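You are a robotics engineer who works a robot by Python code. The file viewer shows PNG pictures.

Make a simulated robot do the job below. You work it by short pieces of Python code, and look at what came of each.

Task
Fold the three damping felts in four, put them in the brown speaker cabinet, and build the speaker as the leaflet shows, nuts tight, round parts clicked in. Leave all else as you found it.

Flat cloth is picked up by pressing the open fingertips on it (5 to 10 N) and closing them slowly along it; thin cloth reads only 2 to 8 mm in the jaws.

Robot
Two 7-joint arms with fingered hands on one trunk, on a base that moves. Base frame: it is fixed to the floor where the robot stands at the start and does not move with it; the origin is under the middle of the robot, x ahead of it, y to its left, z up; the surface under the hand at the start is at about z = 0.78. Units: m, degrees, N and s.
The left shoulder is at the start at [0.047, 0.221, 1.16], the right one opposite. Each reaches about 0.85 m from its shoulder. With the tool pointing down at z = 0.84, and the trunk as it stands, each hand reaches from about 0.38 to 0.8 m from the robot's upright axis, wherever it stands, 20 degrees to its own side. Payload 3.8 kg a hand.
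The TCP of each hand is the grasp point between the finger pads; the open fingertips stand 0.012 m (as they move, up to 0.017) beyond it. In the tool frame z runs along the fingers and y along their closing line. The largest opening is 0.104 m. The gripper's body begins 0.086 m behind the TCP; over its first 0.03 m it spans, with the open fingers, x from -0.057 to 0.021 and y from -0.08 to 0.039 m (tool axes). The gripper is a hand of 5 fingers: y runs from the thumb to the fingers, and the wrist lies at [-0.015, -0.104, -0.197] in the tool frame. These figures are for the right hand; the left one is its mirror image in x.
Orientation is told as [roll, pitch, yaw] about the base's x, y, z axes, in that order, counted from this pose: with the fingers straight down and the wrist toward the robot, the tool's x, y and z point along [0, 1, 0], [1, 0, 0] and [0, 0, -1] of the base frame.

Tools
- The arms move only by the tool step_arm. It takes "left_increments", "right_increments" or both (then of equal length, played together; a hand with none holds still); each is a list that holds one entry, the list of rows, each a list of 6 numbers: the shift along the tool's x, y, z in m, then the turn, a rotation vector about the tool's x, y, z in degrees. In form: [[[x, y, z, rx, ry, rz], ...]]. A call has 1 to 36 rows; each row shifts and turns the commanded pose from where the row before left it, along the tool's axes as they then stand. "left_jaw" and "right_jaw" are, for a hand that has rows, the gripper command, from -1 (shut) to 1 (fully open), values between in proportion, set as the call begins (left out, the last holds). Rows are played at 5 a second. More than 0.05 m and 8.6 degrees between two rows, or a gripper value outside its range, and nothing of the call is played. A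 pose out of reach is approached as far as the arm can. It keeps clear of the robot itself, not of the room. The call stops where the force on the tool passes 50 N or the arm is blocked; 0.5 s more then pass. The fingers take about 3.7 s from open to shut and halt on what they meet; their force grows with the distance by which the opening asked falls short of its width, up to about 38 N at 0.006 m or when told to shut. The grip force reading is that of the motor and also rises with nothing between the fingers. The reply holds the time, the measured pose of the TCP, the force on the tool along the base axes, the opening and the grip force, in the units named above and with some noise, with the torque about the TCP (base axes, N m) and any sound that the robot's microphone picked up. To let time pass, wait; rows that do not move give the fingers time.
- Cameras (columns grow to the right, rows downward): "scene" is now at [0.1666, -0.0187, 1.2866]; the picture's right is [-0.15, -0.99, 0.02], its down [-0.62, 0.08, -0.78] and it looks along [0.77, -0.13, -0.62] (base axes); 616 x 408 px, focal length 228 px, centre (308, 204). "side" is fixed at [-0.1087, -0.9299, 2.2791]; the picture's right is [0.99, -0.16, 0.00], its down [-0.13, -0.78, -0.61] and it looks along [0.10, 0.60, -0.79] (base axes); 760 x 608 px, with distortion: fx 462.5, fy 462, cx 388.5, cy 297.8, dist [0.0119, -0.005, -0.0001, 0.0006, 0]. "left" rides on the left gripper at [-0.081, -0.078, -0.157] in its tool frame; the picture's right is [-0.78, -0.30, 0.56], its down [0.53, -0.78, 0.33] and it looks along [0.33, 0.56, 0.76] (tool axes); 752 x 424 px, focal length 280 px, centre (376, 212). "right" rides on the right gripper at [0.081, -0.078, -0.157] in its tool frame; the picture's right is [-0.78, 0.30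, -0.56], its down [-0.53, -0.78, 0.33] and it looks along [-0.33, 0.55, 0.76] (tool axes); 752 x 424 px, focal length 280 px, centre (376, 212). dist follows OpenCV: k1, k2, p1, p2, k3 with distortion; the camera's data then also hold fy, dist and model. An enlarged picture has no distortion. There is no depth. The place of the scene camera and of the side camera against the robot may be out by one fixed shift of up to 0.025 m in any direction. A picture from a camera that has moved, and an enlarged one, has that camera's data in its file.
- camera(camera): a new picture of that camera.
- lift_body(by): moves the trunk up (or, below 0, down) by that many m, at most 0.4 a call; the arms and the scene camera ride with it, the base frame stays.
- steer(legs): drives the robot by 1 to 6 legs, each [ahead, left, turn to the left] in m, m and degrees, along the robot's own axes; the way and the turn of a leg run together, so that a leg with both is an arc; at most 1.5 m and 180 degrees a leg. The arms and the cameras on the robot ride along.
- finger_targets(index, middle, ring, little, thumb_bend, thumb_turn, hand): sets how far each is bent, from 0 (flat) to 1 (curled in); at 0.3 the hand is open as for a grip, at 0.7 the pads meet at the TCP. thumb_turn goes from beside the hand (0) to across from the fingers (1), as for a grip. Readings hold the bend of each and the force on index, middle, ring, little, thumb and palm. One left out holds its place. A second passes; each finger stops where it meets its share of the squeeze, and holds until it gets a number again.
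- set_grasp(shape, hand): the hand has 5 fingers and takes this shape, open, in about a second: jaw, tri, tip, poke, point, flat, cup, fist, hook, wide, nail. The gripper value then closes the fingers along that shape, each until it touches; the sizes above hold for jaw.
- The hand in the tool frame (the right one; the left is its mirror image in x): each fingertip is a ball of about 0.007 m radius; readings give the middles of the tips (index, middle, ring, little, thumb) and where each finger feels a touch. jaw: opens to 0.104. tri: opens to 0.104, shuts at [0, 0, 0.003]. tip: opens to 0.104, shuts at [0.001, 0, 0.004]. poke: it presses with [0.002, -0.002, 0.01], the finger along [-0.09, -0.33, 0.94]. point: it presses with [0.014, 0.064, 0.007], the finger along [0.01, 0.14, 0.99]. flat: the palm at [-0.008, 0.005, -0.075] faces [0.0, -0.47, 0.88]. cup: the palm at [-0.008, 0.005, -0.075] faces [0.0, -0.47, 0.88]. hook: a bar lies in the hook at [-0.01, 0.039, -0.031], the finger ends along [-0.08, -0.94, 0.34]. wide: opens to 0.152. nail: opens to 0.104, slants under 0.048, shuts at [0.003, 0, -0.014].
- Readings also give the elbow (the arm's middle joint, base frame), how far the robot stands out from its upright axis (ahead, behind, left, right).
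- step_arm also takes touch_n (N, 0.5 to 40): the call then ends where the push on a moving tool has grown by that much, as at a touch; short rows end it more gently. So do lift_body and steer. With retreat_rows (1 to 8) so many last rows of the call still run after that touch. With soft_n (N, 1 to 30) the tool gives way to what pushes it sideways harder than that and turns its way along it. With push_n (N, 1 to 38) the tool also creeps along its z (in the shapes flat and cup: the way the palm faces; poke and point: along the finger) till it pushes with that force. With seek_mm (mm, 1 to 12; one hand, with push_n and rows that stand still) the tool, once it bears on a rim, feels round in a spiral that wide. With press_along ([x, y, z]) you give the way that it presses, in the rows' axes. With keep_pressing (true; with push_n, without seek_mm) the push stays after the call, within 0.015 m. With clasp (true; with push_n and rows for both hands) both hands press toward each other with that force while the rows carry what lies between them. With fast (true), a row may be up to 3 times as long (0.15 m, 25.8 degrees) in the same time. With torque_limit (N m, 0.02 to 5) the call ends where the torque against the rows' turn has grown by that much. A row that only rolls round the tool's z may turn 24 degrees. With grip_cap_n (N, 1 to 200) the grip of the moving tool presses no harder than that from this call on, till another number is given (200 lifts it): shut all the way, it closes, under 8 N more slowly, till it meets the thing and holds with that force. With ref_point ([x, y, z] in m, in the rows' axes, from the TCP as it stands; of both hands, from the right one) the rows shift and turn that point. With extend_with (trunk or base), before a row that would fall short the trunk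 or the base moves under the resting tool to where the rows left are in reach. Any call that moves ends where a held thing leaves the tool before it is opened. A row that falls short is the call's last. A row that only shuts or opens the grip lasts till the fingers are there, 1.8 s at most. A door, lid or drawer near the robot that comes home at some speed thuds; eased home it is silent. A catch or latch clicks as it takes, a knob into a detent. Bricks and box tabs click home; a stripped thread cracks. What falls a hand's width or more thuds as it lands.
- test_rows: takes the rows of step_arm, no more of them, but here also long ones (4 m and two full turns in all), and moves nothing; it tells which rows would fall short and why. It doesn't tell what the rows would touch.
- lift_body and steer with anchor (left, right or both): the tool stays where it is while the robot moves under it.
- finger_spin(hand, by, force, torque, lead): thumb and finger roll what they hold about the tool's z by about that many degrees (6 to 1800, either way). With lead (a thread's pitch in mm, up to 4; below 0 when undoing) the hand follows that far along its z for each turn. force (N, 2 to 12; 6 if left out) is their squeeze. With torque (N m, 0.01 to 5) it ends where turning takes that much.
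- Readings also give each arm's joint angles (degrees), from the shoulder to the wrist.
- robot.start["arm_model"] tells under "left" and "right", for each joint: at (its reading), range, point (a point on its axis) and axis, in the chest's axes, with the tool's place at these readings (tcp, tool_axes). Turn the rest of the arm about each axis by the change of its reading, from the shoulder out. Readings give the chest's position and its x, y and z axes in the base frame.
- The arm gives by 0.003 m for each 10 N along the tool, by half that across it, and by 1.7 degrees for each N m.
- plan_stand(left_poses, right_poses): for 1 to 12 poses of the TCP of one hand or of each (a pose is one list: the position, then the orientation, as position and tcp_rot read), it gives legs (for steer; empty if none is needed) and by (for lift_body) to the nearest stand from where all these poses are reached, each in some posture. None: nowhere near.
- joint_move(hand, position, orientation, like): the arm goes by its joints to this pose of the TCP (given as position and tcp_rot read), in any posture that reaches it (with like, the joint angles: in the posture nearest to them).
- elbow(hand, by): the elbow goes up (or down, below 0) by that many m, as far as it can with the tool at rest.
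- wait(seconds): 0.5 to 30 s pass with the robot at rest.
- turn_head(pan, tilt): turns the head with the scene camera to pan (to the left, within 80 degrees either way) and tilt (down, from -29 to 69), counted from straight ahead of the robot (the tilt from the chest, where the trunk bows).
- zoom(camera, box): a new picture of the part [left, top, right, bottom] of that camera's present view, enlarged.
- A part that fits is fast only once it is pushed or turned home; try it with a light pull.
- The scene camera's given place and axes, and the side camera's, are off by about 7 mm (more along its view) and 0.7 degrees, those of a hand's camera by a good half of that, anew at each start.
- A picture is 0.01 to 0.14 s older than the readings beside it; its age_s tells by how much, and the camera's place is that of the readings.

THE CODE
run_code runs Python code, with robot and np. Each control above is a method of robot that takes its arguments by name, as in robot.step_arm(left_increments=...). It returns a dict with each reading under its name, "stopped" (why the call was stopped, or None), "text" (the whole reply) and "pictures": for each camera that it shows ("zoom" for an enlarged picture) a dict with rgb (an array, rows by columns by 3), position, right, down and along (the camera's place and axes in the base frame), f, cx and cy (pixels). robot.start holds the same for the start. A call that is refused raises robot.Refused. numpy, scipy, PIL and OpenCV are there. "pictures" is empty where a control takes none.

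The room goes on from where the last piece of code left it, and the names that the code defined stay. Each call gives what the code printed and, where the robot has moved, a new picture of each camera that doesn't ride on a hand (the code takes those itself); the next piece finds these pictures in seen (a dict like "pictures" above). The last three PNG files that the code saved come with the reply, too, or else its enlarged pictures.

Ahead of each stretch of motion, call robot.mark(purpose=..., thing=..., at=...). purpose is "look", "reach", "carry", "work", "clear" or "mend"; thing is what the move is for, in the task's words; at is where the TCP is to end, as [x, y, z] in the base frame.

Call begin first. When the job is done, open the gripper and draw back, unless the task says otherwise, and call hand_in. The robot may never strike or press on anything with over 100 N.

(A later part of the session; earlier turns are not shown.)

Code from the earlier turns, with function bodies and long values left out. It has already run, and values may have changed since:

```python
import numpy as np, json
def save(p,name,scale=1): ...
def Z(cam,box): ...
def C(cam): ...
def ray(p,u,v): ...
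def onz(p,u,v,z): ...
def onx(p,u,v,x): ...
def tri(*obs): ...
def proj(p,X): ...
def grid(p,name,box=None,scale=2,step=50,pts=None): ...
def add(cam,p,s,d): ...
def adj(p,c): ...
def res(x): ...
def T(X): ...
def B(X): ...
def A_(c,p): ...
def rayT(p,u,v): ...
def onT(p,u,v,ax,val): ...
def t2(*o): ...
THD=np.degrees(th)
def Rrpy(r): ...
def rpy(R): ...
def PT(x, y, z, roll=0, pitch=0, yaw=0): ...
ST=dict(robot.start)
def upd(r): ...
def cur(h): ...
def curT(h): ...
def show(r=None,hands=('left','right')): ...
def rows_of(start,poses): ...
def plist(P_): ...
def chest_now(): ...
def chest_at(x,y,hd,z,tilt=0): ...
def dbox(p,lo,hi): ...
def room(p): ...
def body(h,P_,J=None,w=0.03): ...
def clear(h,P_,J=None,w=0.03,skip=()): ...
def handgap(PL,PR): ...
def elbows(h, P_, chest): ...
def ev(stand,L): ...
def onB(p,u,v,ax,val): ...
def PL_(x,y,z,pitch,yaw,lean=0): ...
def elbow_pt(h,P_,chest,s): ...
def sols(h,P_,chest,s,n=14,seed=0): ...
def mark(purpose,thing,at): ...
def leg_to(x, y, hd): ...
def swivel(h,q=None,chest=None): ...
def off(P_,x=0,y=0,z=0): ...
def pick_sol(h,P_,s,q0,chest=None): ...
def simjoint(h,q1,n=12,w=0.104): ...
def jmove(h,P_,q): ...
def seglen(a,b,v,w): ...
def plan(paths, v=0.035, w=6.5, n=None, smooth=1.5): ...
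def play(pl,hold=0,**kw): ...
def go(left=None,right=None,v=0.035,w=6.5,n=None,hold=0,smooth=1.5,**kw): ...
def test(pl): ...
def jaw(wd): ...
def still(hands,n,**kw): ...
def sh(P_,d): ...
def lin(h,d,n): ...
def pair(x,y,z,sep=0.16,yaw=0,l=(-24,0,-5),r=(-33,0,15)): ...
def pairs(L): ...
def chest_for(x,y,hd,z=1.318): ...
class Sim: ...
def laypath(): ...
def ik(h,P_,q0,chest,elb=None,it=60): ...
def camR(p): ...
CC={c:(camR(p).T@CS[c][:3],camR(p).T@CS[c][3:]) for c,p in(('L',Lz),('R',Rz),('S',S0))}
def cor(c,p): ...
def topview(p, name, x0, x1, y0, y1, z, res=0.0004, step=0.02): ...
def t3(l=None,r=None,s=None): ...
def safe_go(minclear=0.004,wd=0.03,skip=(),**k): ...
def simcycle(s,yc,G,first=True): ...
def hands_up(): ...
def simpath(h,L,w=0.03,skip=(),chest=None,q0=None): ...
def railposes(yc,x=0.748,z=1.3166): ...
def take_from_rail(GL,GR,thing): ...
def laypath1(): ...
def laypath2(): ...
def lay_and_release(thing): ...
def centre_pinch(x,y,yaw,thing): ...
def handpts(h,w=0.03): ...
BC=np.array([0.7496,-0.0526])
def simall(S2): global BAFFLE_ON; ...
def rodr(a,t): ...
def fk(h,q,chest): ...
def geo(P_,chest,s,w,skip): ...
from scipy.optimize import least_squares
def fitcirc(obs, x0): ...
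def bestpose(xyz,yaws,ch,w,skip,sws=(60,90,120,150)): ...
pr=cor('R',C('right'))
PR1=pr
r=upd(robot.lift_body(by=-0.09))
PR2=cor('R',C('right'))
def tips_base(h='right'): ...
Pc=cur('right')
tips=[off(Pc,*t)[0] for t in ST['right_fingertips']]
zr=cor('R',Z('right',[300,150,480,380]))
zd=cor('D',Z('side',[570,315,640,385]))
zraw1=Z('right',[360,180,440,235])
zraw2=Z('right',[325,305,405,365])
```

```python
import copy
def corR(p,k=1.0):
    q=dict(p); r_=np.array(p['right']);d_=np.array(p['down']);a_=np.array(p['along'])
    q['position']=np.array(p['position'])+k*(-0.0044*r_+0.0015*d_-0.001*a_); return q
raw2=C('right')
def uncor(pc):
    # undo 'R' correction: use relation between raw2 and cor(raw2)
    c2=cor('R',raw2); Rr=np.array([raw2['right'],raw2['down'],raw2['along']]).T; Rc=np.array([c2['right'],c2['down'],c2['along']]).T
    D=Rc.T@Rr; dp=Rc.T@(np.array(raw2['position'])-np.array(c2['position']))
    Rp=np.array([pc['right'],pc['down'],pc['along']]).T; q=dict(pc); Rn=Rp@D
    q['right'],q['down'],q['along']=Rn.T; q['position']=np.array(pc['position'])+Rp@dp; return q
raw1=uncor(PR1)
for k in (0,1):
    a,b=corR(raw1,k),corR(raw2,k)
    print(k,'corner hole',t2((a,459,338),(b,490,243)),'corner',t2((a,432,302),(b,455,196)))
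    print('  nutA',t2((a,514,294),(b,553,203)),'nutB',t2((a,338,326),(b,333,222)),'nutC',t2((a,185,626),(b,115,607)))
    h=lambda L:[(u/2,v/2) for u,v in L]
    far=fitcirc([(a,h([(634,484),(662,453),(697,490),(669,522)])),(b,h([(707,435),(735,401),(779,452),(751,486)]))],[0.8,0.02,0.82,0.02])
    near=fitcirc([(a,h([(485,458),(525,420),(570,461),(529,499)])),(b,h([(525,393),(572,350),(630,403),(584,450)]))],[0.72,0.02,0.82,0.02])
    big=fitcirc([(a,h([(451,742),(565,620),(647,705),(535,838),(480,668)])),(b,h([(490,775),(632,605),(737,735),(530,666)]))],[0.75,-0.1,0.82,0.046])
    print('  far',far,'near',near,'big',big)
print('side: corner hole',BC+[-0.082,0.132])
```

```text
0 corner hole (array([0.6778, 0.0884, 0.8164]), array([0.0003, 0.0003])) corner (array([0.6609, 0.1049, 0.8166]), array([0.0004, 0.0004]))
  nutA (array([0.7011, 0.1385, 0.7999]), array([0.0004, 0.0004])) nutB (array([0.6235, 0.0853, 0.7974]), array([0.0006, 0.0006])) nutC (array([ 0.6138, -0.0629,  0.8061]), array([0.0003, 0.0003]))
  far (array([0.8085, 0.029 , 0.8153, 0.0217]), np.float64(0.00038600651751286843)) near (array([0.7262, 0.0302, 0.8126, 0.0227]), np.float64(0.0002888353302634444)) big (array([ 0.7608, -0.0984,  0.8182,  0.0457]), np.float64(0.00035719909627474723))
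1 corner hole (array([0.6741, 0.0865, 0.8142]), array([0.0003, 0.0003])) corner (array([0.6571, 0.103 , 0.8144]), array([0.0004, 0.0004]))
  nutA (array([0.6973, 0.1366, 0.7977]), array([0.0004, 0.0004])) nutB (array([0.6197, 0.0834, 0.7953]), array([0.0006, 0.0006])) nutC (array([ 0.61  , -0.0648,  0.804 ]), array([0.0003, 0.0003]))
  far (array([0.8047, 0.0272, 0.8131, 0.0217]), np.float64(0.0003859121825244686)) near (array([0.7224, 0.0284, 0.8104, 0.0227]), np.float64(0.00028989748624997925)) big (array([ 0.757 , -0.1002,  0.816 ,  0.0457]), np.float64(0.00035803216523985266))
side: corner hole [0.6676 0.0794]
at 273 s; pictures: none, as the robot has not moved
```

```python
GB2=np.array([0.7886,-0.0253]); YB2=73.5
r=safe_go(right=[PT(GB2[0],GB2[1],0.836,0,0,YB2)],v=0.02,wd=0.085,skip=('table','wallB'))
show(r,('right',))
Pc=cur('right'); tips=[off(Pc,*t)[0] for t in ST['right_fingertips']]
raw3=C('right')
dn=np.array([0,0,-0.017])
zr=corR(Z('right',[280,150,460,400])); grid(zr,'a.png',scale=2,step=0,pts=[tips[0]+dn,tips[1]+dn,tips[4]+dn])
zd=cor('D',Z('side',[570,325,640,395])); save(zd,'b.png',1)
topview(corR(raw3),'c.png',0.68,0.88,-0.16,0.08,0.815)
print([T(t).round(4) for t in tips])
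```

```text
stopped: None | ["right joints allow a turn about the tool's z of: [40.0, -10.0]", 'stops so far: 3']
right T [ 0.7869 -0.0261  0.8356] [ 0.  -0.2 73.3] w 0.0821 gf 0.1 F [0.0, 0.1, 0.1] ff [0.0, 0.0, 0.0, 0.0, 0.0, 0.1] 
    q [41.2, 79.7, -52.1, 44.9, 134.4, -61.8, -82.4] elb [ 0.45  -0.133  1.132]
base T [0.023 0.146] 45.4 chest [0.029 0.146 1.19 ] tilt 6.0 travel [-0.259, 0.197] t 275.2
[array([0.7925, 0.0225, 0.8314]), array([0.8076, 0.0175, 0.8316]), array([ 0.8093, -0.0399,  0.891 ]), array([ 0.8196, -0.0446,  0.8968]), array([ 0.7726, -0.0739,  0.8321])]
at 275 s; pictures: scene, side, a.png, b.png, c.png
```

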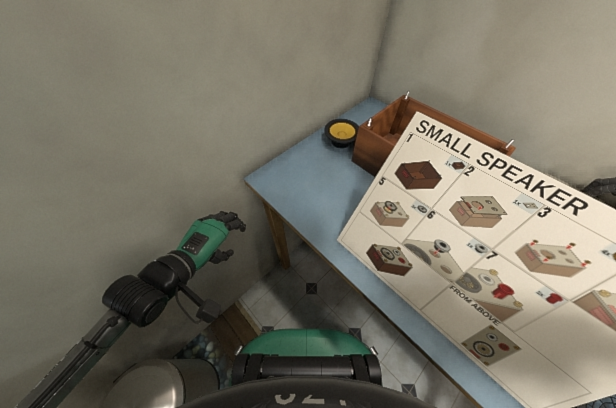

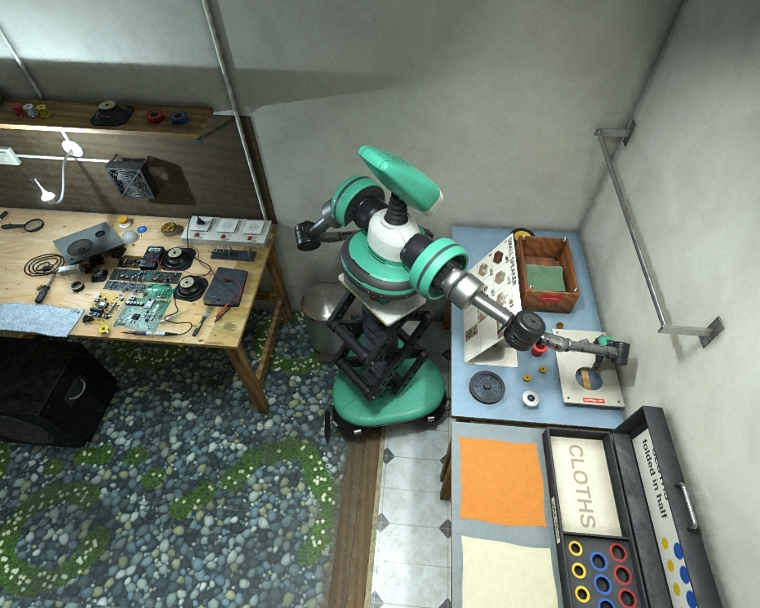

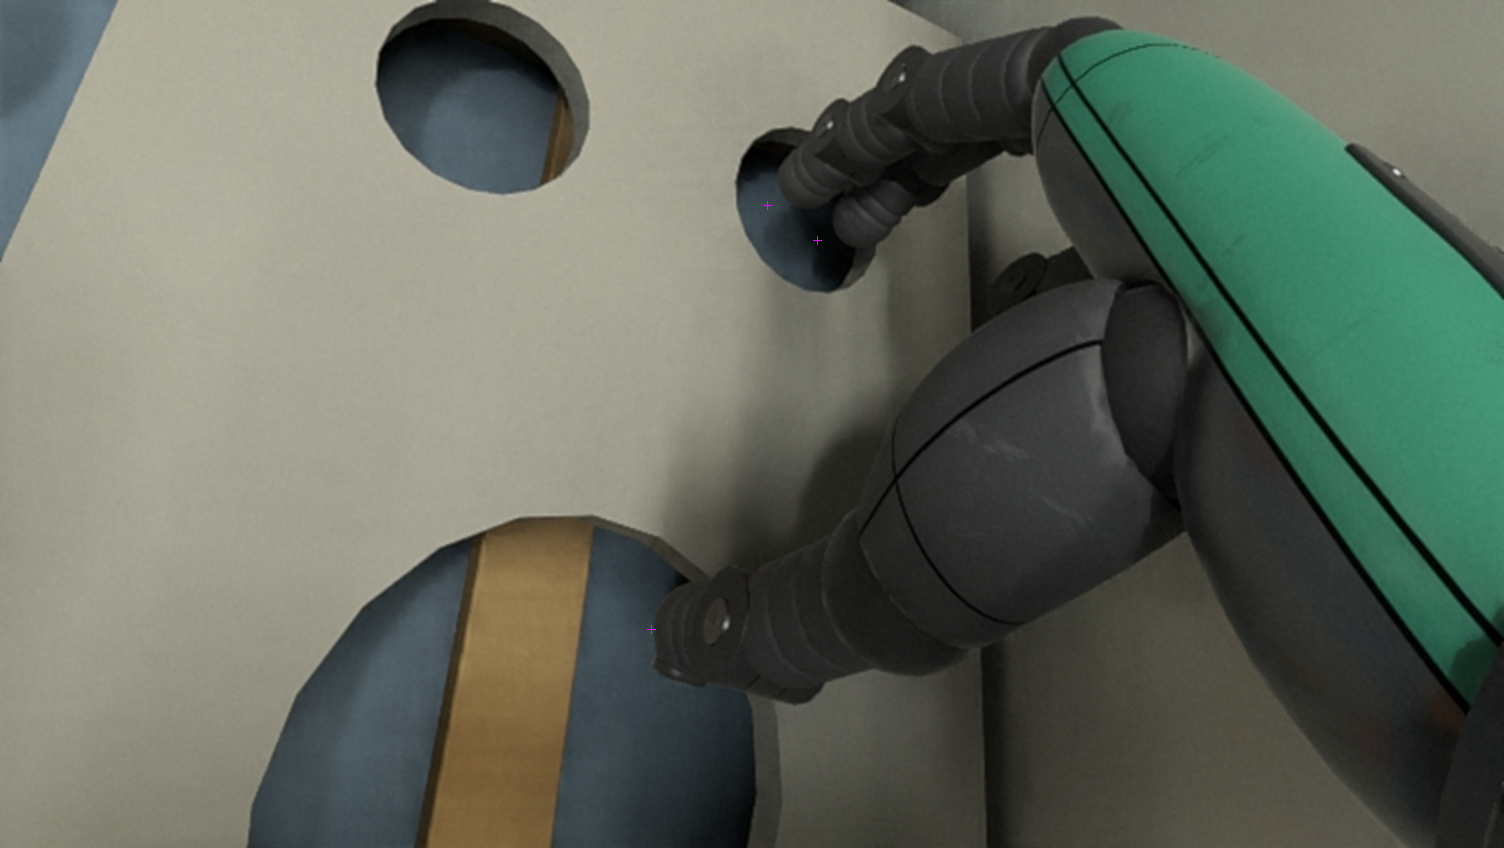

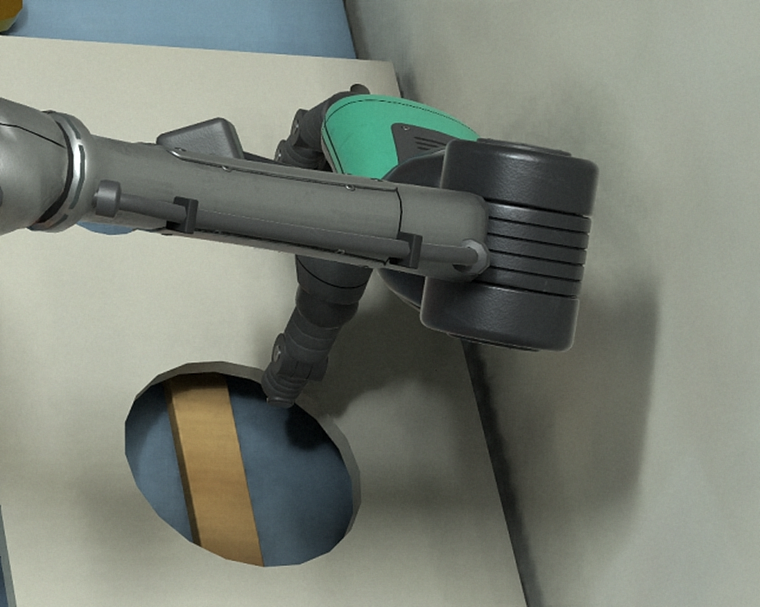

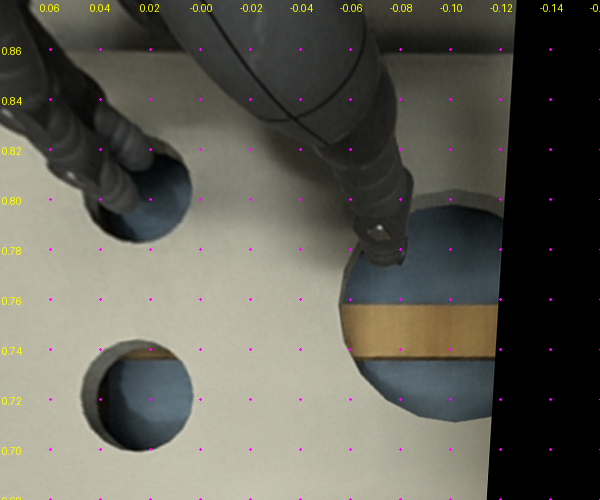

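```python
r=go(right=[PT(0.7897,-0.0248,0.829,0,0,73.5),PT(0.7897,-0.0248,0.812,0,0,73.5)],v=0.006,touch_n=2.5)
show(r,('right',))
if not r['stopped']:
    r=still(['right'],2,right_jaw=-1,grip_cap_n=35); show(r,('right',))
print(ST['right_fingertips'],ST.get('right_touch'))
zr=corR(C('right')); save(zr,'a.png',2)
zd=cor('D',Z('side',[545,315,640,410])); save(zd,'b.png',1)
```

```text
stopped: None | ["right joints allow a turn about the tool's z of: [40.0, 0.0]", 'stops so far: 3']
right T [ 0.7894 -0.0251  0.8116] [ 0.   0.  73.8] w 0.0821 gf 0.0 F [0.1, 0.3, 0.0] ff [0.0, 0.1, 0.0, 0.1, 0.1, 0.0] 
    q [42.4, 74.7, -51.5, 38.3, 132.3, -63.1, -85.6] elb [ 0.455 -0.117  1.114]
base T [0.023 0.146] 45.4 chest [0.029 0.146 1.19 ] tilt 6.0 travel [-0.259, 0.197] t 276.9
stopped: None | ["right joints allow a turn about the tool's z of: [40.0, 0.0]", 'stops so far: 3']
right T [ 0.7894 -0.0251  0.8116] [ 0.   0.2 73.6] w 0.0486 gf 34.8 F [-0.8, 0.8, 0.0] ff [18.1, 17.5, 0.0, 0.0, 35.8, 0.0] 
    q [42.4, 74.8, -51.6, 38.6, 132.2, -62.9, -85.3] elb [ 0.455 -0.118  1.114]
base T [0.023 0.146] 45.4 chest [0.029 0.146 1.19 ] tilt 6.0 travel [-0.259, 0.197] t 278.8
[[0.0081, 0.0352, 0.0043], [-0.0089, 0.0365, 0.005], [-0.0238, -0.008, -0.0617], [-0.0366, -0.0078, -0.0683], [0.0028, -0.0367, 0.0033]] [[0.0103, 0.0321, 0.0035], [-0.0086, 0.0327, 0.004], None, None, [0.0012, -0.0327, 0.0022]]
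at 279 s; pictures: scene, side, a.png, b.png
```

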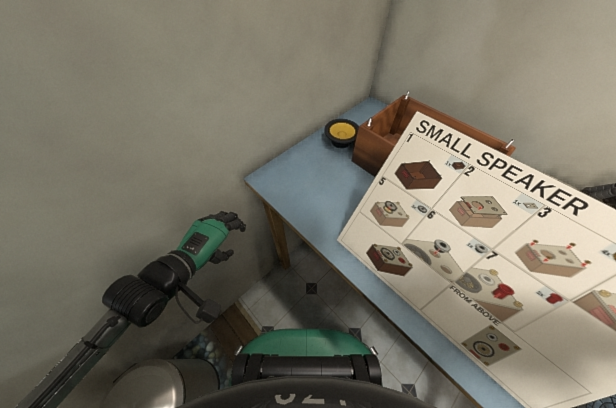

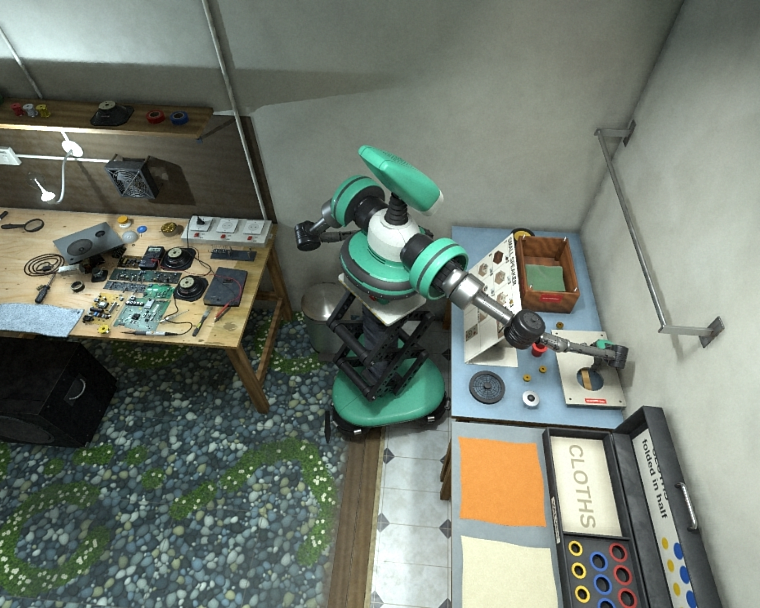

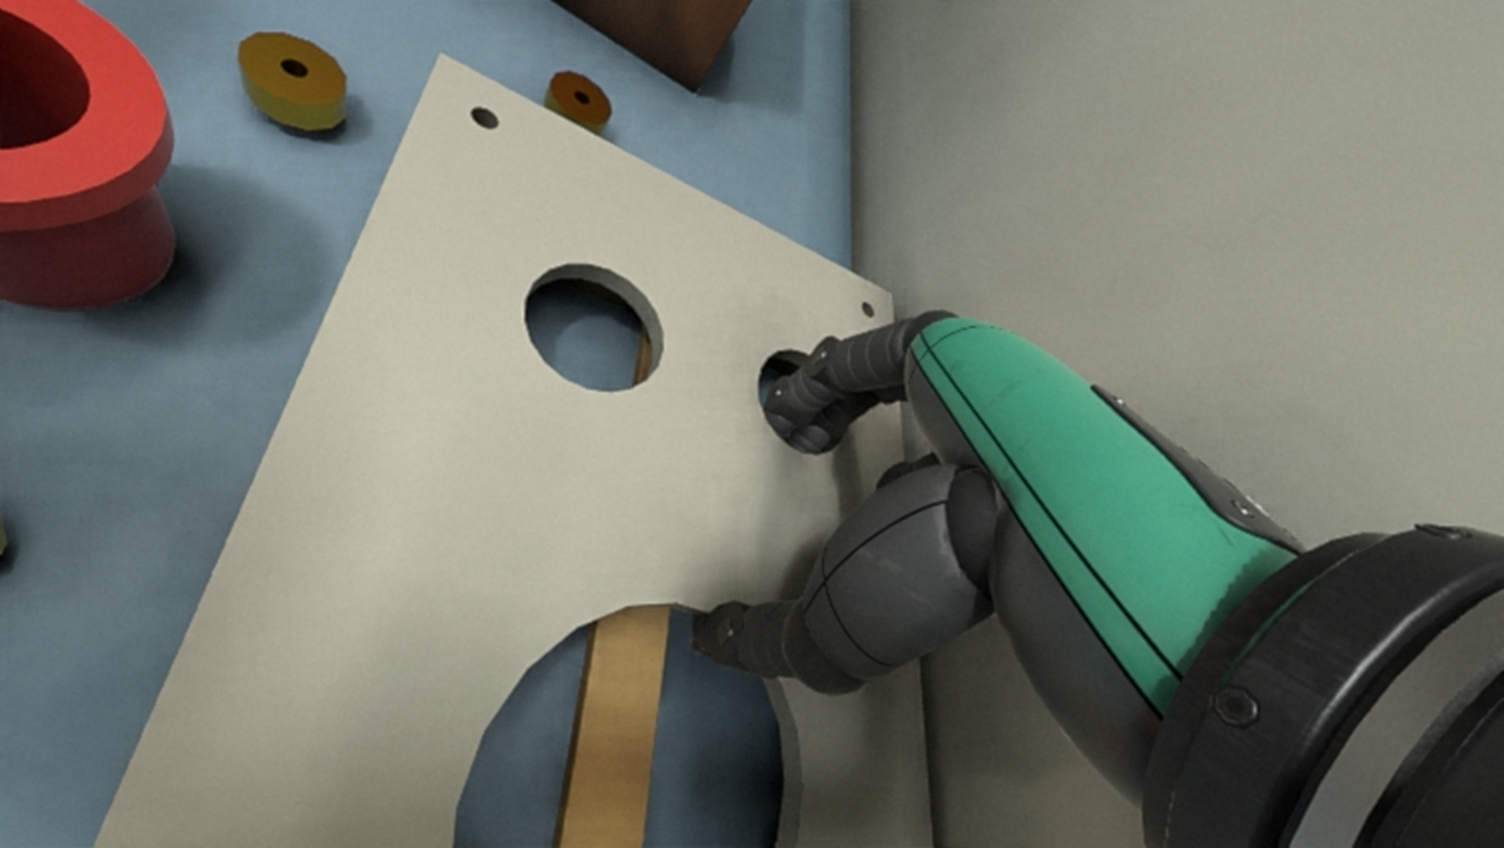

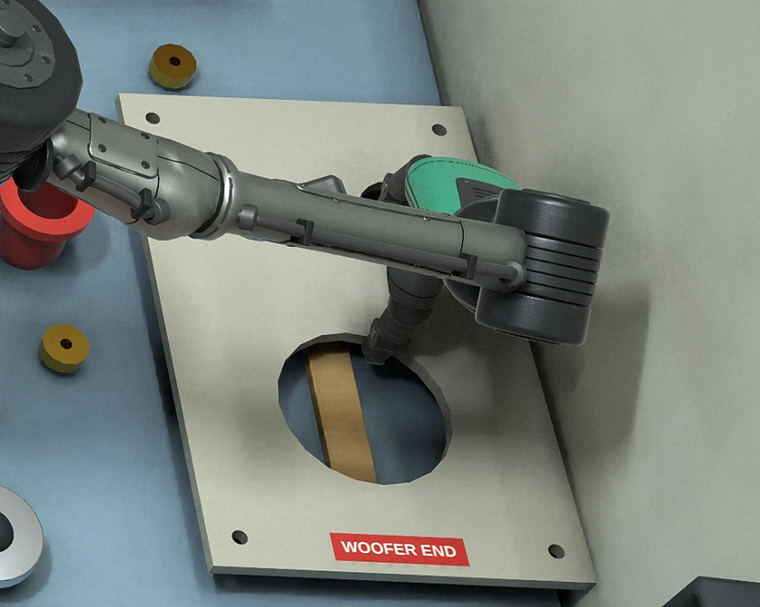

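```python
mark('carry','baffle',B([0.677,0.367,0.918]))
raw4=C('right')
r=go(right=[PT(0.7885,-0.025,0.822,0,0,73.6),PT(0.786,-0.025,0.845,0,0,73.6)],v=0.008)
show(r,('right',)); print(ST['right_fingertips'],ST.get('right_touch'),ST['right_wrist_torque'])
raw5=C('right'); save(raw5,'a.png',2)
zd=cor('D',Z('side',[545,315,640,410])); save(zd,'b.png',1)
```

```text
stopped: None | ["right joints allow a turn about the tool's z of: [40.0, -10.0]", 'stops so far: 3']
right T [ 0.7853 -0.0265  0.845 ] [ 0.2  0.6 72.7] w 0.0361 gf 34.4 F [-4.0, -1.3, -0.8] ff [28.2, 11.0, 1.2, 0.0, 42.6, 0.0] 
    q [40.5, 81.3, -51.0, 47.4, 133.0, -61.5, -79.7] elb [ 0.447 -0.138  1.138]
base T [0.023 0.146] 45.3 chest [0.029 0.145 1.19 ] tilt 6.0 travel [-0.259, 0.197] t 280.5
[[0.0077, 0.024, 0.0023], [-0.0083, 0.0173, 0.002], [-0.0243, -0.0055, -0.0657], [-0.0371, -0.0056, -0.0714], [0.0032, -0.03, 0.0029]] [[0.0122, 0.0333, -0.0221], [-0.0095, 0.0367, -0.024], [-0.0291, 0.0192, -0.0287], None, [0.001, -0.0287, -0.0067]] [-0.32, 0.19, -0.55]
at 280 s; pictures: scene, side, a.png, b.png
```

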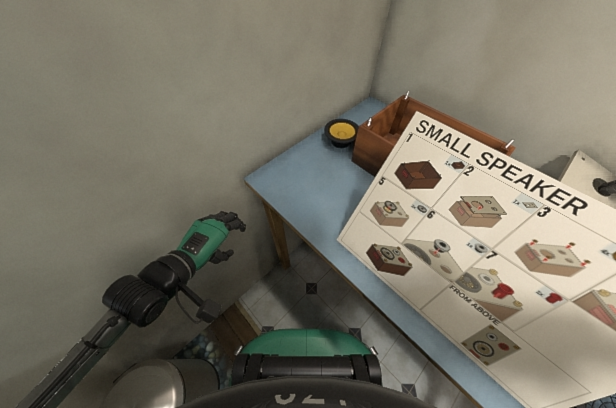

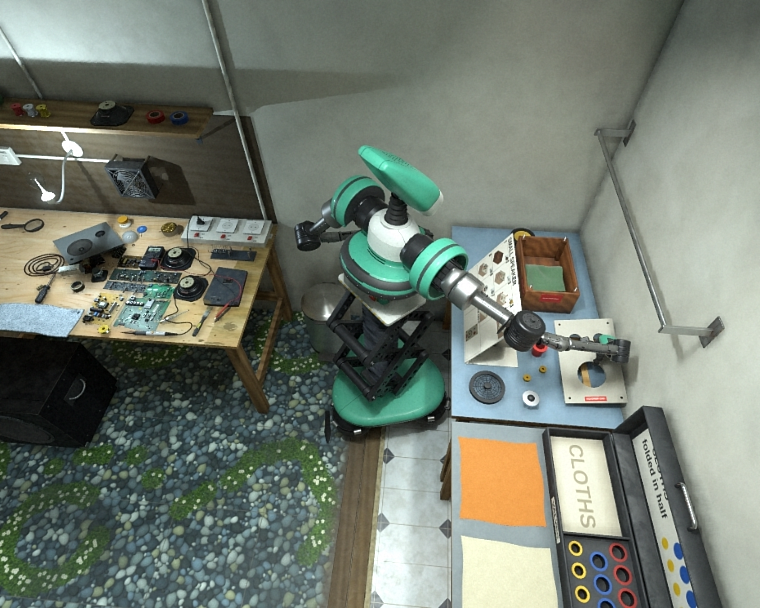

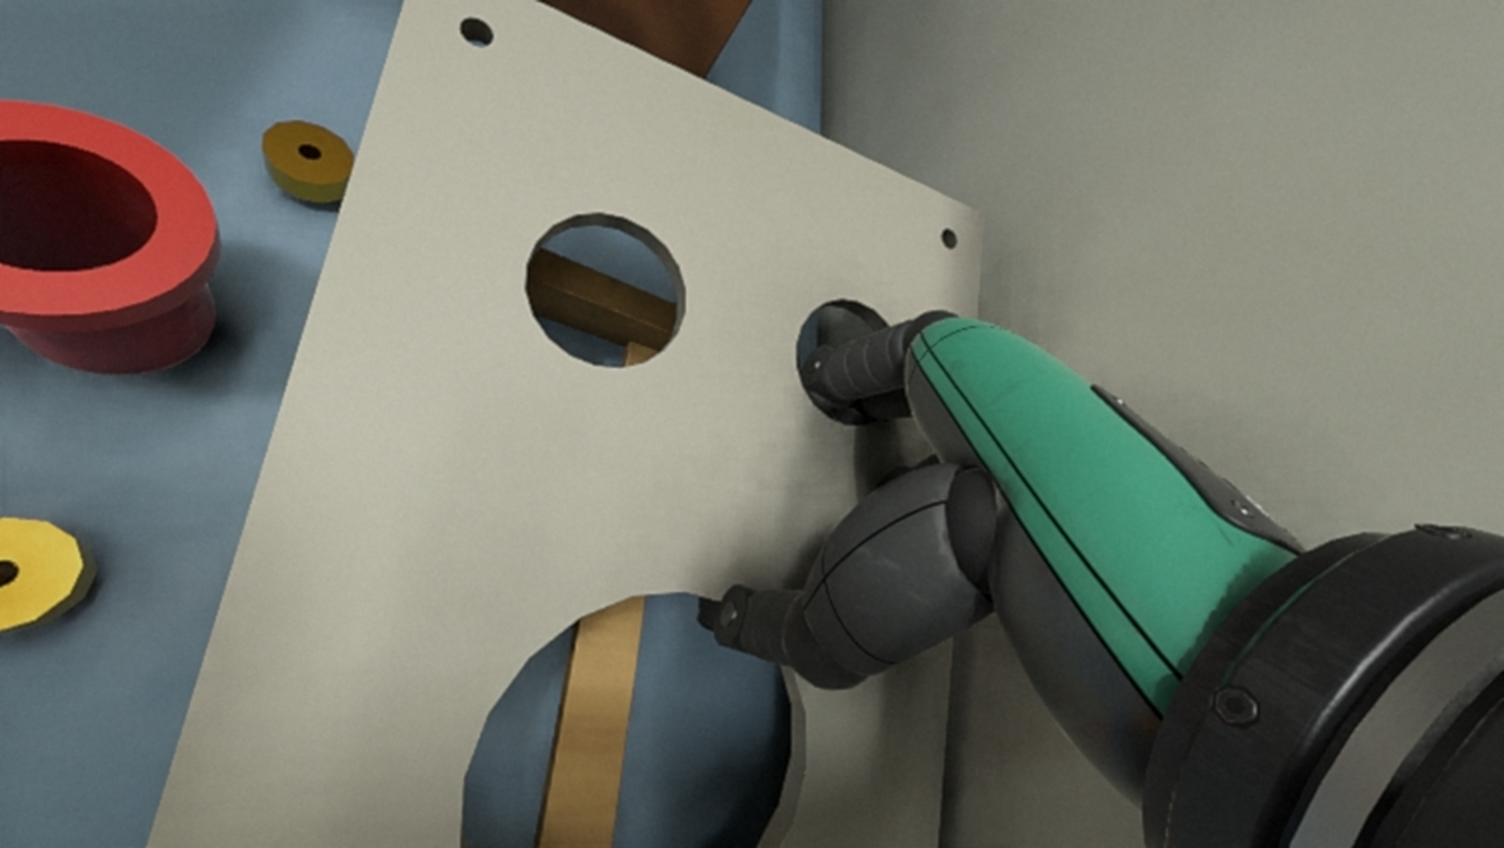

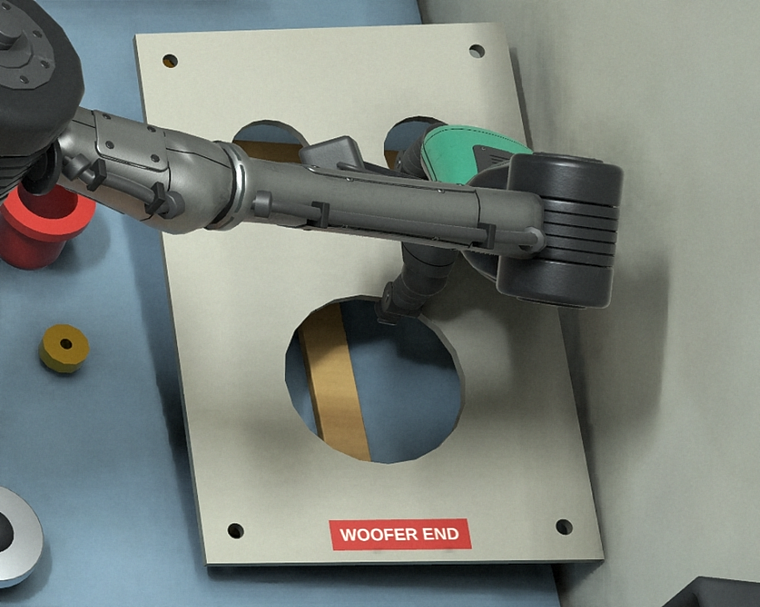

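```python
from scipy.spatial.transform import Rotation as Rot
HOLES={'nl':(-0.082,0.132,0),'fl':(0.082,0.132,0),'nr':(-0.082,-0.132,0),'fr':(0.082,-0.132,0),
       'cnl':(-0.0985,0.1485,0),'cfl':(0.0985,0.1485,0),'cnr':(-0.0985,-0.1485,0),'cfr':(0.0985,-0.1485,0),'tw':(-0.0358,0.0734,0)}
def bafpose(obs,x0):
    def res(q):
        R=Rot.from_euler('xyz',q[3:],degrees=True).as_matrix(); o=[]
        for p,k,u,v in obs:
            X=B(q[:3]+R@np.array(HOLES[k])); uv=proj(p,X); dep=np.dot(X-np.array(p['position']),p['along'])
            o+=list((uv-np.array([u,v]))*dep/p['f'])
        return o
    s=least_squares(res,x0,x_scale=[.01]*3+[1]*3); return s.x,np.abs(s.fun).max()
o=[(zd,'nl',170,61),(zd,'fl',477,51),(zd,'nr',236,530),(zd,'fr',564,526),(zd,'cnl',136,34),(zd,'cfl',506,21),(zd,'cnr',206,564),(zd,'cfr',603,560)]
q,e=bafpose(o,[0.75,-0.05,0.85,10,-10,0]); print(q,e)
R=Rot.from_euler('xyz',q[3:],degrees=True).as_matrix()
for k in ('cnl','cfl','cnr','cfr'): print(k,q[:3]+R@np.array(HOLES[k]))
a=corR(raw5)
for k in ('nl','fl','cfl','tw'): print(k,2*proj(a,B(q[:3]+[0.008,0.005,-0.006]+R@np.array(HOLES[k]))))
```

```text
[ 0.7464 -0.0531  0.862  14.9184 -7.7907  1.6879] 0.0009594447689708186
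cnl [0.6395 0.0873 0.8865]
cfl [0.8346 0.0931 0.9132]
cnr [ 0.6583 -0.1992  0.8108]
cfr [ 0.8534 -0.1935  0.8375]
nl [483.591   37.4334]
fl [947.765 238.146]
cfl [982.6793 214.2059]
tw [612.5952 288.7876]
at 280 s; pictures: none, as the robot has not moved
```

```python
RT=Rot.from_euler('z',THD,degrees=True).as_matrix()   # T->base
assert np.allclose(RT@np.array([1,2,3.]),B([1,2,3.]))
def objP(c,e): return (B(c),RT@Rot.from_euler('xyz',e,degrees=True).as_matrix())
def rel(O,Hh): return (O[1].T@(Hh[0]-O[0]),O[1].T@Hh[1])
def app(O,G): return (O[0]+O[1]@G[0],O[1]@G[1])
OB=objP(q[:3]+[0.008,0.005,-0.006],q[3:]); GG=rel(OB,cur('right'))
W=[app(objP([0.747,-0.048,0.882],[8,-6.5,1.2]),GG),app(objP([0.732,-0.04,0.915],[2,-3,0.5]),GG),app(objP([0.712,-0.015,0.955],[0,0,0]),GG)]
with Sim() as s:
    s.go('lift',{'right':W},w=0.05,skip=('table',))
    s.go('over',{'right':[app(objP(c,[0,0,0]),GG) for c in ([0.68,0.06,0.99],[0.655,0.25,0.99],[0.648,0.345,0.965],[0.648,0.345,0.92])]},w=0.05,skip=('table','cab'))
r=safe_go(right=W,v=0.016,w=3,wd=0.05,skip=('table',),minclear=0.0)
show(r,('right',)); print(ST['right_fingertips'],ST.get('right_touch'),ST['right_wrist_torque'])
raw6=C('right'); save(raw6,'a.png',2)
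zd=cor('D',Z('side',[535,290,640,395])); save(zd,'b.png',1)
```

```text
lift r (0.01, 'wallB', 10) row 0 / 6 err 0.0001 [ 46  91 -45  71 108 -73 -46] (94.2, 0.538, -0.149)
   over r (-0.021, 'leaf', 20) row 13 / 14 err 0.0001 [ 69  42 -52  64  70 -78 -11] (63.5, 0.557, 0.048)
stopped: None | ["right joints allow a turn about the tool's z of: [130.0, -40.0]", 'stops so far: 3']
right T [0.7407 0.0012 0.9355] [ 2.4 16.4 71.1] w 0.0315 gf 35.3 F [0.1, 0.0, -2.8] ff [30.2, 16.1, 2.1, 0.1, 40.6, 0.1] 
    q [48.5, 90.6, -47.8, 71.5, 108.3, -72.1, -47.0] elb [ 0.434 -0.162  1.183]
base T [0.023 0.146] 45.4 chest [0.03  0.146 1.19 ] tilt 6.0 travel [-0.259, 0.197] t 282.9
[[0.0076, 0.0192, 0.0007], [-0.0075, 0.0169, 0.0009], [-0.0243, -0.0055, -0.0657], [-0.0371, -0.0056, -0.0714], [-0.0029, -0.0244, 0.0022]] [[0.0105, 0.0342, -0.0334], [-0.0116, 0.0441, -0.0331], [-0.028, 0.0209, -0.029], None, [-0.002, -0.0237, -0.0085]] [0.01, -0.05, 0.02]
at 283 s; pictures: scene, side, a.png, b.png
```

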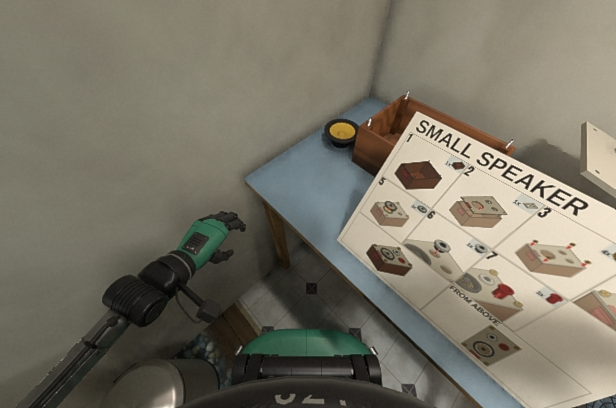

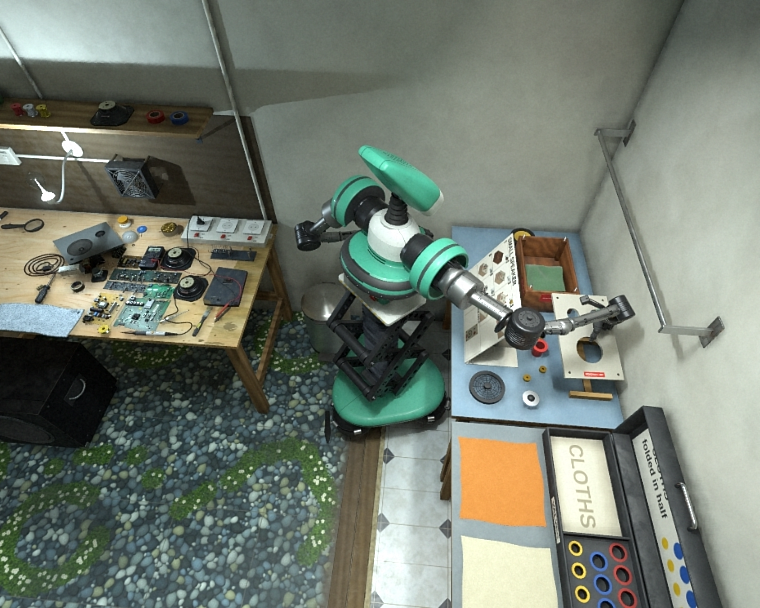

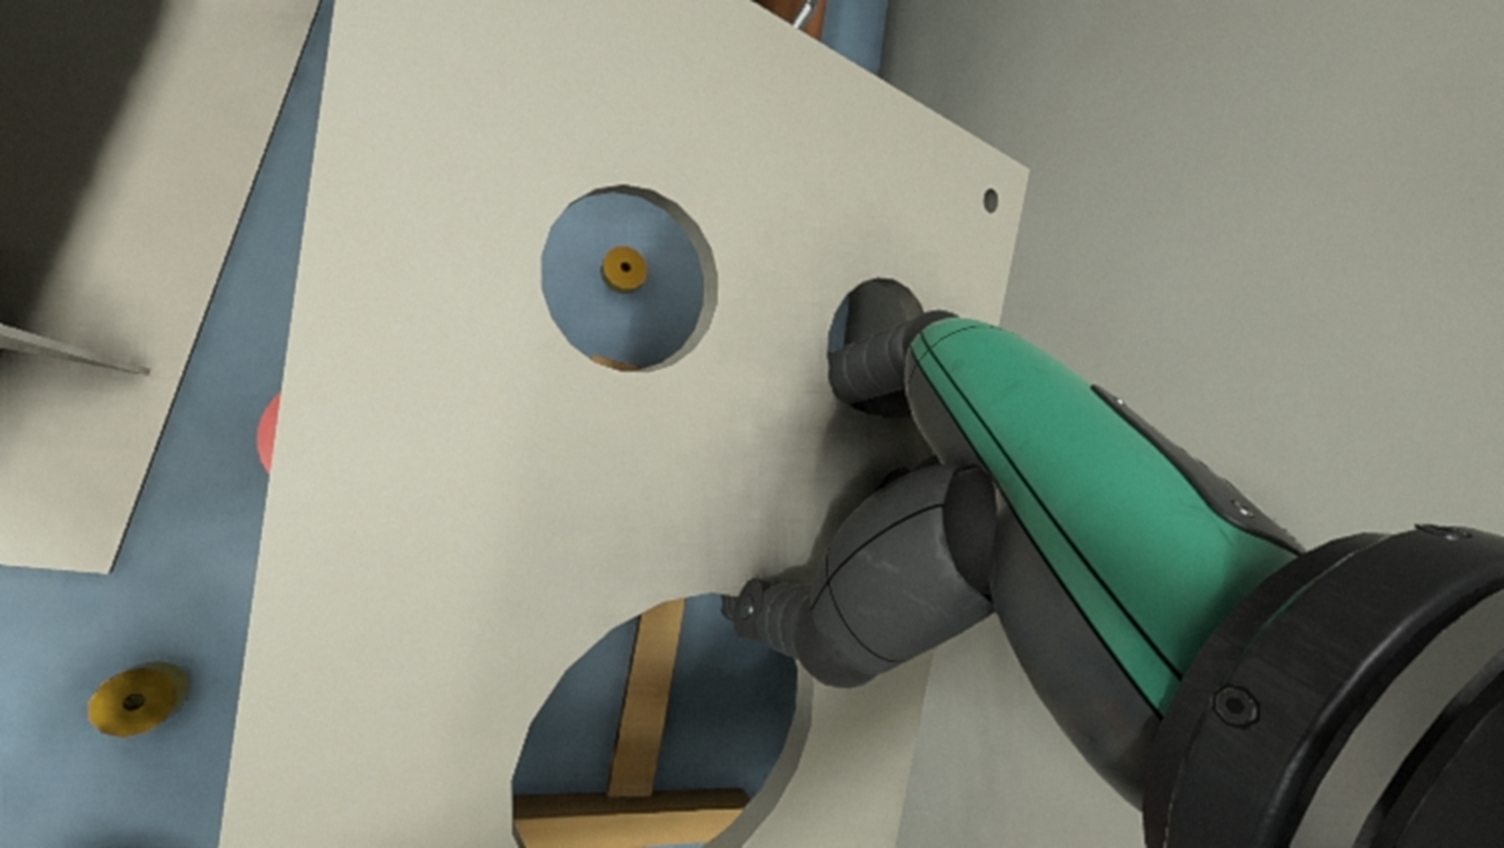

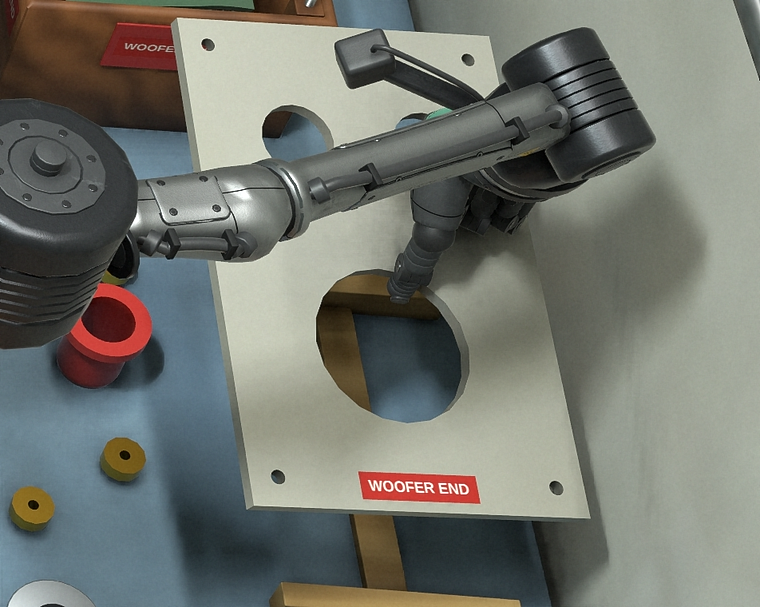

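```python
o=[(zd,'nl',208,44),(zd,'fl',468,60),(zd,'nr',278,477),(zd,'fr',557,488),(zd,'cnl',178,18),(zd,'cfl',491,36),(zd,'cnr',251,506),(zd,'cfr',590,518)]
q,e=bafpose(o,[0.71,-0.02,0.95,5,5,0]); print(q,e)
a=corR(raw6)
# joint fit: baffle pose in side terms + arm offset
def jointfit(o,oh,x0,sig=0.004):
    def res(z):
        R=Rot.from_euler('xyz',z[3:6],degrees=True).as_matrix(); out=[]
        for p,k,u,v in o:
            X=B(z[:3]+R@np.array(HOLES[k])); dep=np.dot(X-np.array(p['position']),p['along']); out+=list((proj(p,X)-np.array([u,v]))*dep/p['f']/0.0005)
        for p,k,u,v in oh:
            X=B(z[:3]+z[6:]+R@np.array(HOLES[k])); dep=np.dot(X-np.array(p['position']),p['along']); out+=list((proj(p,X)-np.array([u,v]))*dep/p['f']/0.0007)
        return out+list((z[6:]-[0.007,0.004,-0.005])/sig)
    s=least_squares(res,list(x0)+[0.007,0.004,-0.005],x_scale=[.01]*3+[1]*3+[.01]*3); return s.x,np.abs(s.fun).max()
z,e=jointfit(o,[(a,'fl',991/2,200/2),(a,'cfl',1029/2,168/2),(a,'tw',629/2,278/2)],q); print(z,e)
OB=objP(z[:3]+z[6:],z[3:6]); GG=rel(OB,cur('right'))
print('rel',GG[0],Rot.from_matrix(GG[1]).as_rotvec(degrees=True))
Pfin=app(objP([0.648,0.345,0.92],[0,0,0]),GG)
print(T(Pfin[0]), T(off(Pfin,-0.015,-0.104,-0.197)[0]))
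for sw in (60,80,100,120,140,160):
    print(sw,pick_sol('right',Pfin,sw,np.array([69,42,-52,64,70,-78,-11.]))[0].round(0),geo(Pfin,chest_for(0.023,0.146,45.4,1.19),sw,0.05,('table','cab')))
```

```text
[ 0.7117 -0.0203  0.9623 13.3591  6.5802  5.8191] 0.000909857592395114
[ 0.7114 -0.0208  0.963  13.3225  6.601   5.808   0.0037  0.0039 -0.0026] 1.7482896545428774
rel [ 0.03    0.01   -0.0246] [ 38.7838 167.1516 -41.2647]
[0.678  0.355  0.8954] [0.6555 0.3562 1.1175]
60 [ 68.  37. -51.  65.  52. -87.  -3.] (np.float64(0.5637615829154068), np.float64(30.726351431365867), -0.027)
80 [ 81.  42. -75.  65.  68. -79.   1.] (np.float64(0.5637615829154068), np.float64(34.49653005085324), 0.017)
100 [  95.   42. -100.   65.   83.  -69.    4.] (np.float64(0.5637615829154068), np.float64(34.686974799428164), 0.063)
120 [ 108.   38. -124.   65.  100.  -60.    4.] (np.float64(0.5637615829154068), np.float64(31.252941026743226), 0.078)
140 [ 117.   31. -144.   65.  117.  -51.    0.] (np.float64(0.5637615829154068), np.float64(24.93525705837929), 0.078)
160 [ 117.   31. -144.   65.  117.  -51.    0.] (np.float64(0.5637615829154068), np.float64(16.807038725842194), 0.078)
at 283 s; pictures: none, as the robot has not moved
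```

```python
W=[app(objP(c,e),GG) for c,e in (([0.70,0.02,0.98],[6,3,3]),([0.675,0.12,0.995],[0,0,0]),([0.652,0.28,0.995],[0,0,0]),([0.646,0.344,0.985],[0,0,0]))]
print(swivel('right'))
with Sim() as s:
    for i,w_ in enumerate(W): s.go(str(i),{'right':[w_]},w=0.05,skip=('table',))
r=safe_go(right=W,v=0.025,w=3.5,wd=0.05,skip=('table',),minclear=0.01)
show(r,('right',)); print(swivel('right'),ST['right_fingertips'],ST.get('right_touch'),ST['right_wrist_torque'])
raw7=C('right'); save(raw7,'a.png',2)
zd=cor('D',Z('side',[510,205,615,320])); save(zd,'b.png',1)
zs=cor('S',Z('scene',[340,40,560,190])); save(zs,'c.png',2)
```

```text
(94.4, 0.538)
   0 r (0.048, 'wallB', 11) row 0 / 3 err 0.0 [ 50  92 -45  84  96 -73 -32] (92.1, 0.501, -0.168)
   1 r (0.043, 'leaf', 20) row 4 / 5 err 0.0 [ 56  77 -41  91  74 -87 -12] (76.8, 0.477, -0.118)
   2 r (-0.0, 'leaf', 20) row 4 / 7 err 0.0 [ 71  50 -50  79  60 -95  -3] (63.7, 0.517, 0.013)
   3 r (0.001, 'leaf', 20) row 0 / 4 err 0.0002 [ 76  39 -55  68  57 -93  -2] (62.7, 0.548, 0.072)
Traceback (most recent call last):
  File "code105", line 5, in <module>
    r=safe_go(right=W,v=0.025,w=3.5,wd=0.05,skip=('table',),minclear=0.01)
  File "code52", line 7, in safe_go
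    if not ok: raise Exception(f"not moved: {t} {sm}")
               ^^^^^^^^^^^^^^^^^^^^^^^^^^^^^^^^^^^^^^^
Exception: not moved: ['every row is in reach'] {'right': {'worst': (0.0, 'leaf', 20), 'row': 11, 'n': 17, 'err': 0.0002, 'q': array([ 76.,  39., -54.,  68.,  57., -93.,  -2.]), 'sw': (62.4, 0.548, 0.072)}}
at 283 s; pictures: scene, side
```

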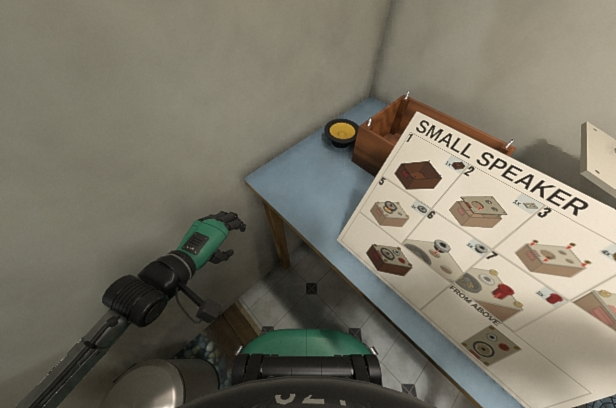

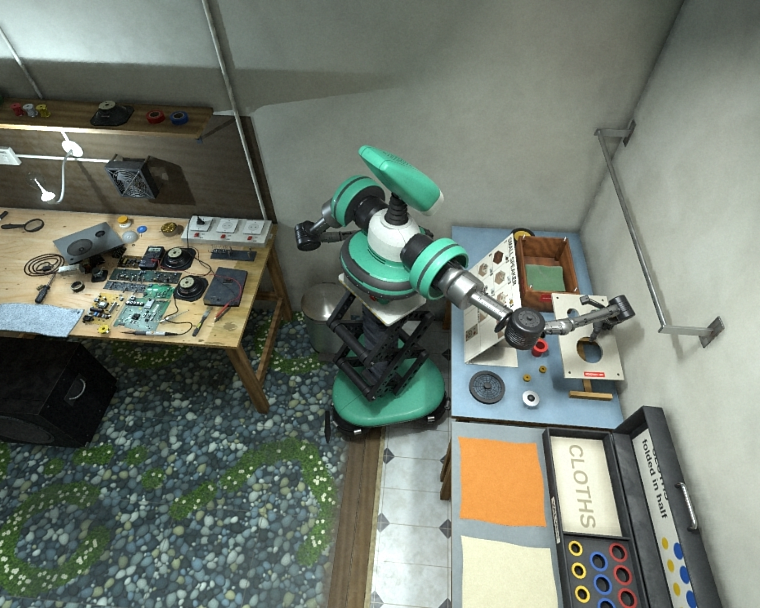

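```python
Wf=app(objP([0.646,0.344,0.92],[0,0,0]),GG)
for sw in (115,130,145):
    with Sim() as s:
        s.elbow('right',sw); print(sw,ST['right_joint angles'],swivel('right'))
        try: print('elbow z',T(fk('right',np.array(ST['right_joint angles']),None)[2][3]))
        except Exception as e: pass
        for i,w_ in enumerate(W+[Wf]): s.go(str(i),{'right':[w_]},w=0.05,skip=('table','cab'))
```

```text
elbow by 0.006
115 [np.float64(39.692203278132205), np.float64(92.0312211441957), np.float64(-40.197156721718486), np.float64(72.29482657717843), np.float64(109.94063836037078), np.float64(-71.1360032462442), np.float64(-47.36309242783023)] (96.0, 0.536)
   0 r (0.048, 'wallB', 11) row 0 / 3 err 0.0001 [ 41  92 -37  84  96 -72 -32] (92.9, 0.501, -0.168)
   1 r (0.033, 'leaf', 20) row 4 / 5 err 0.0 [ 50  75 -33  91  72 -89 -13] (73.8, 0.477, -0.115)
   2 r (-0.011, 'leaf', 20) row 4 / 7 err 0.0 [ 68  48 -45  79  57 -97  -4] (60.3, 0.517, 0.018)
   3 r (-0.009, 'leaf', 20) row 0 / 4 err 0.0002 [ 74  38 -51  68  54 -94  -3] (59.2, 0.548, 0.075)
   4 r (-0.025, 'leaf', 20) row 3 / 4 err 0.0001 [ 70  38 -54  66  54 -86  -2] (62.8, 0.552, 0.074)
   elbow by 0.008
130 [np.float64(31.230482510612187), np.float64(92.48898689115458), np.float64(-32.45492601783692), np.float64(72.29620859190089), np.float64(110.75776037958248), np.float64(-70.66061587109323), np.float64(-47.54966317572881)] (97.0, 0.536)
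   0 r (0.048, 'wallB', 11) row 0 / 3 err 0.0001 [ 35  93 -31  84  97 -72 -32] (93.6, 0.501, -0.167)
   1 r (0.025, 'leaf', 20) row 4 / 5 err 0.0 [ 47  73 -28  91  70 -90 -13] (71.4, 0.477, -0.113)
   2 r (-0.017, 'leaf', 20) row 4 / 7 err 0.0 [ 67  47 -42  79  56 -98  -5] (58.2, 0.517, 0.02)
   3 r (-0.014, 'leaf', 20) row 0 / 4 err 0.0002 [ 73  37 -49  68  53 -95  -4] (57.4, 0.548, 0.077)
   4 r (-0.029, 'leaf', 20) row 3 / 4 err 0.0001 [ 69  38 -52  66  53 -87  -3] (61.2, 0.552, 0.076)
   elbow by 0.015
145 [np.float64(18.428714035073565), np.float64(93.89723413747951), np.float64(-21.651848719154728), np.float64(72.29799421698787), np.float64(113.04772081283728), np.float64(-69.35417444263993), np.float64(-48.108713354452796)] (99.5, 0.536)
   0 r (0.048, 'wallB', 11) row 0 / 3 err 0.0 [ 22  94 -21  84  99 -70 -32] (96.1, 0.501, -0.167)
   1 r (0.008, 'leaf', 20) row 4 / 5 err 0.0001 [ 42  70 -20  91  67 -93 -15] (66.5, 0.477, -0.107)
   2 r (-0.027, 'leaf', 20) row 3 / 7 err 0.0 [ 65  46 -39  79  53 -99  -6] (55.1, 0.517, 0.025)
   3 r (-0.021, 'leaf', 20) row 0 / 4 err 0.0002 [ 72  36 -46  68  50 -96  -4] (55.0, 0.548, 0.08)
   4 r (-0.035, 'leaf', 20) row 3 / 4 err 0.0001 [ 67  37 -50  66  51 -88  -3] (58.8, 0.552, 0.078)
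at 283 s; pictures: none, as the robot has not moved
```

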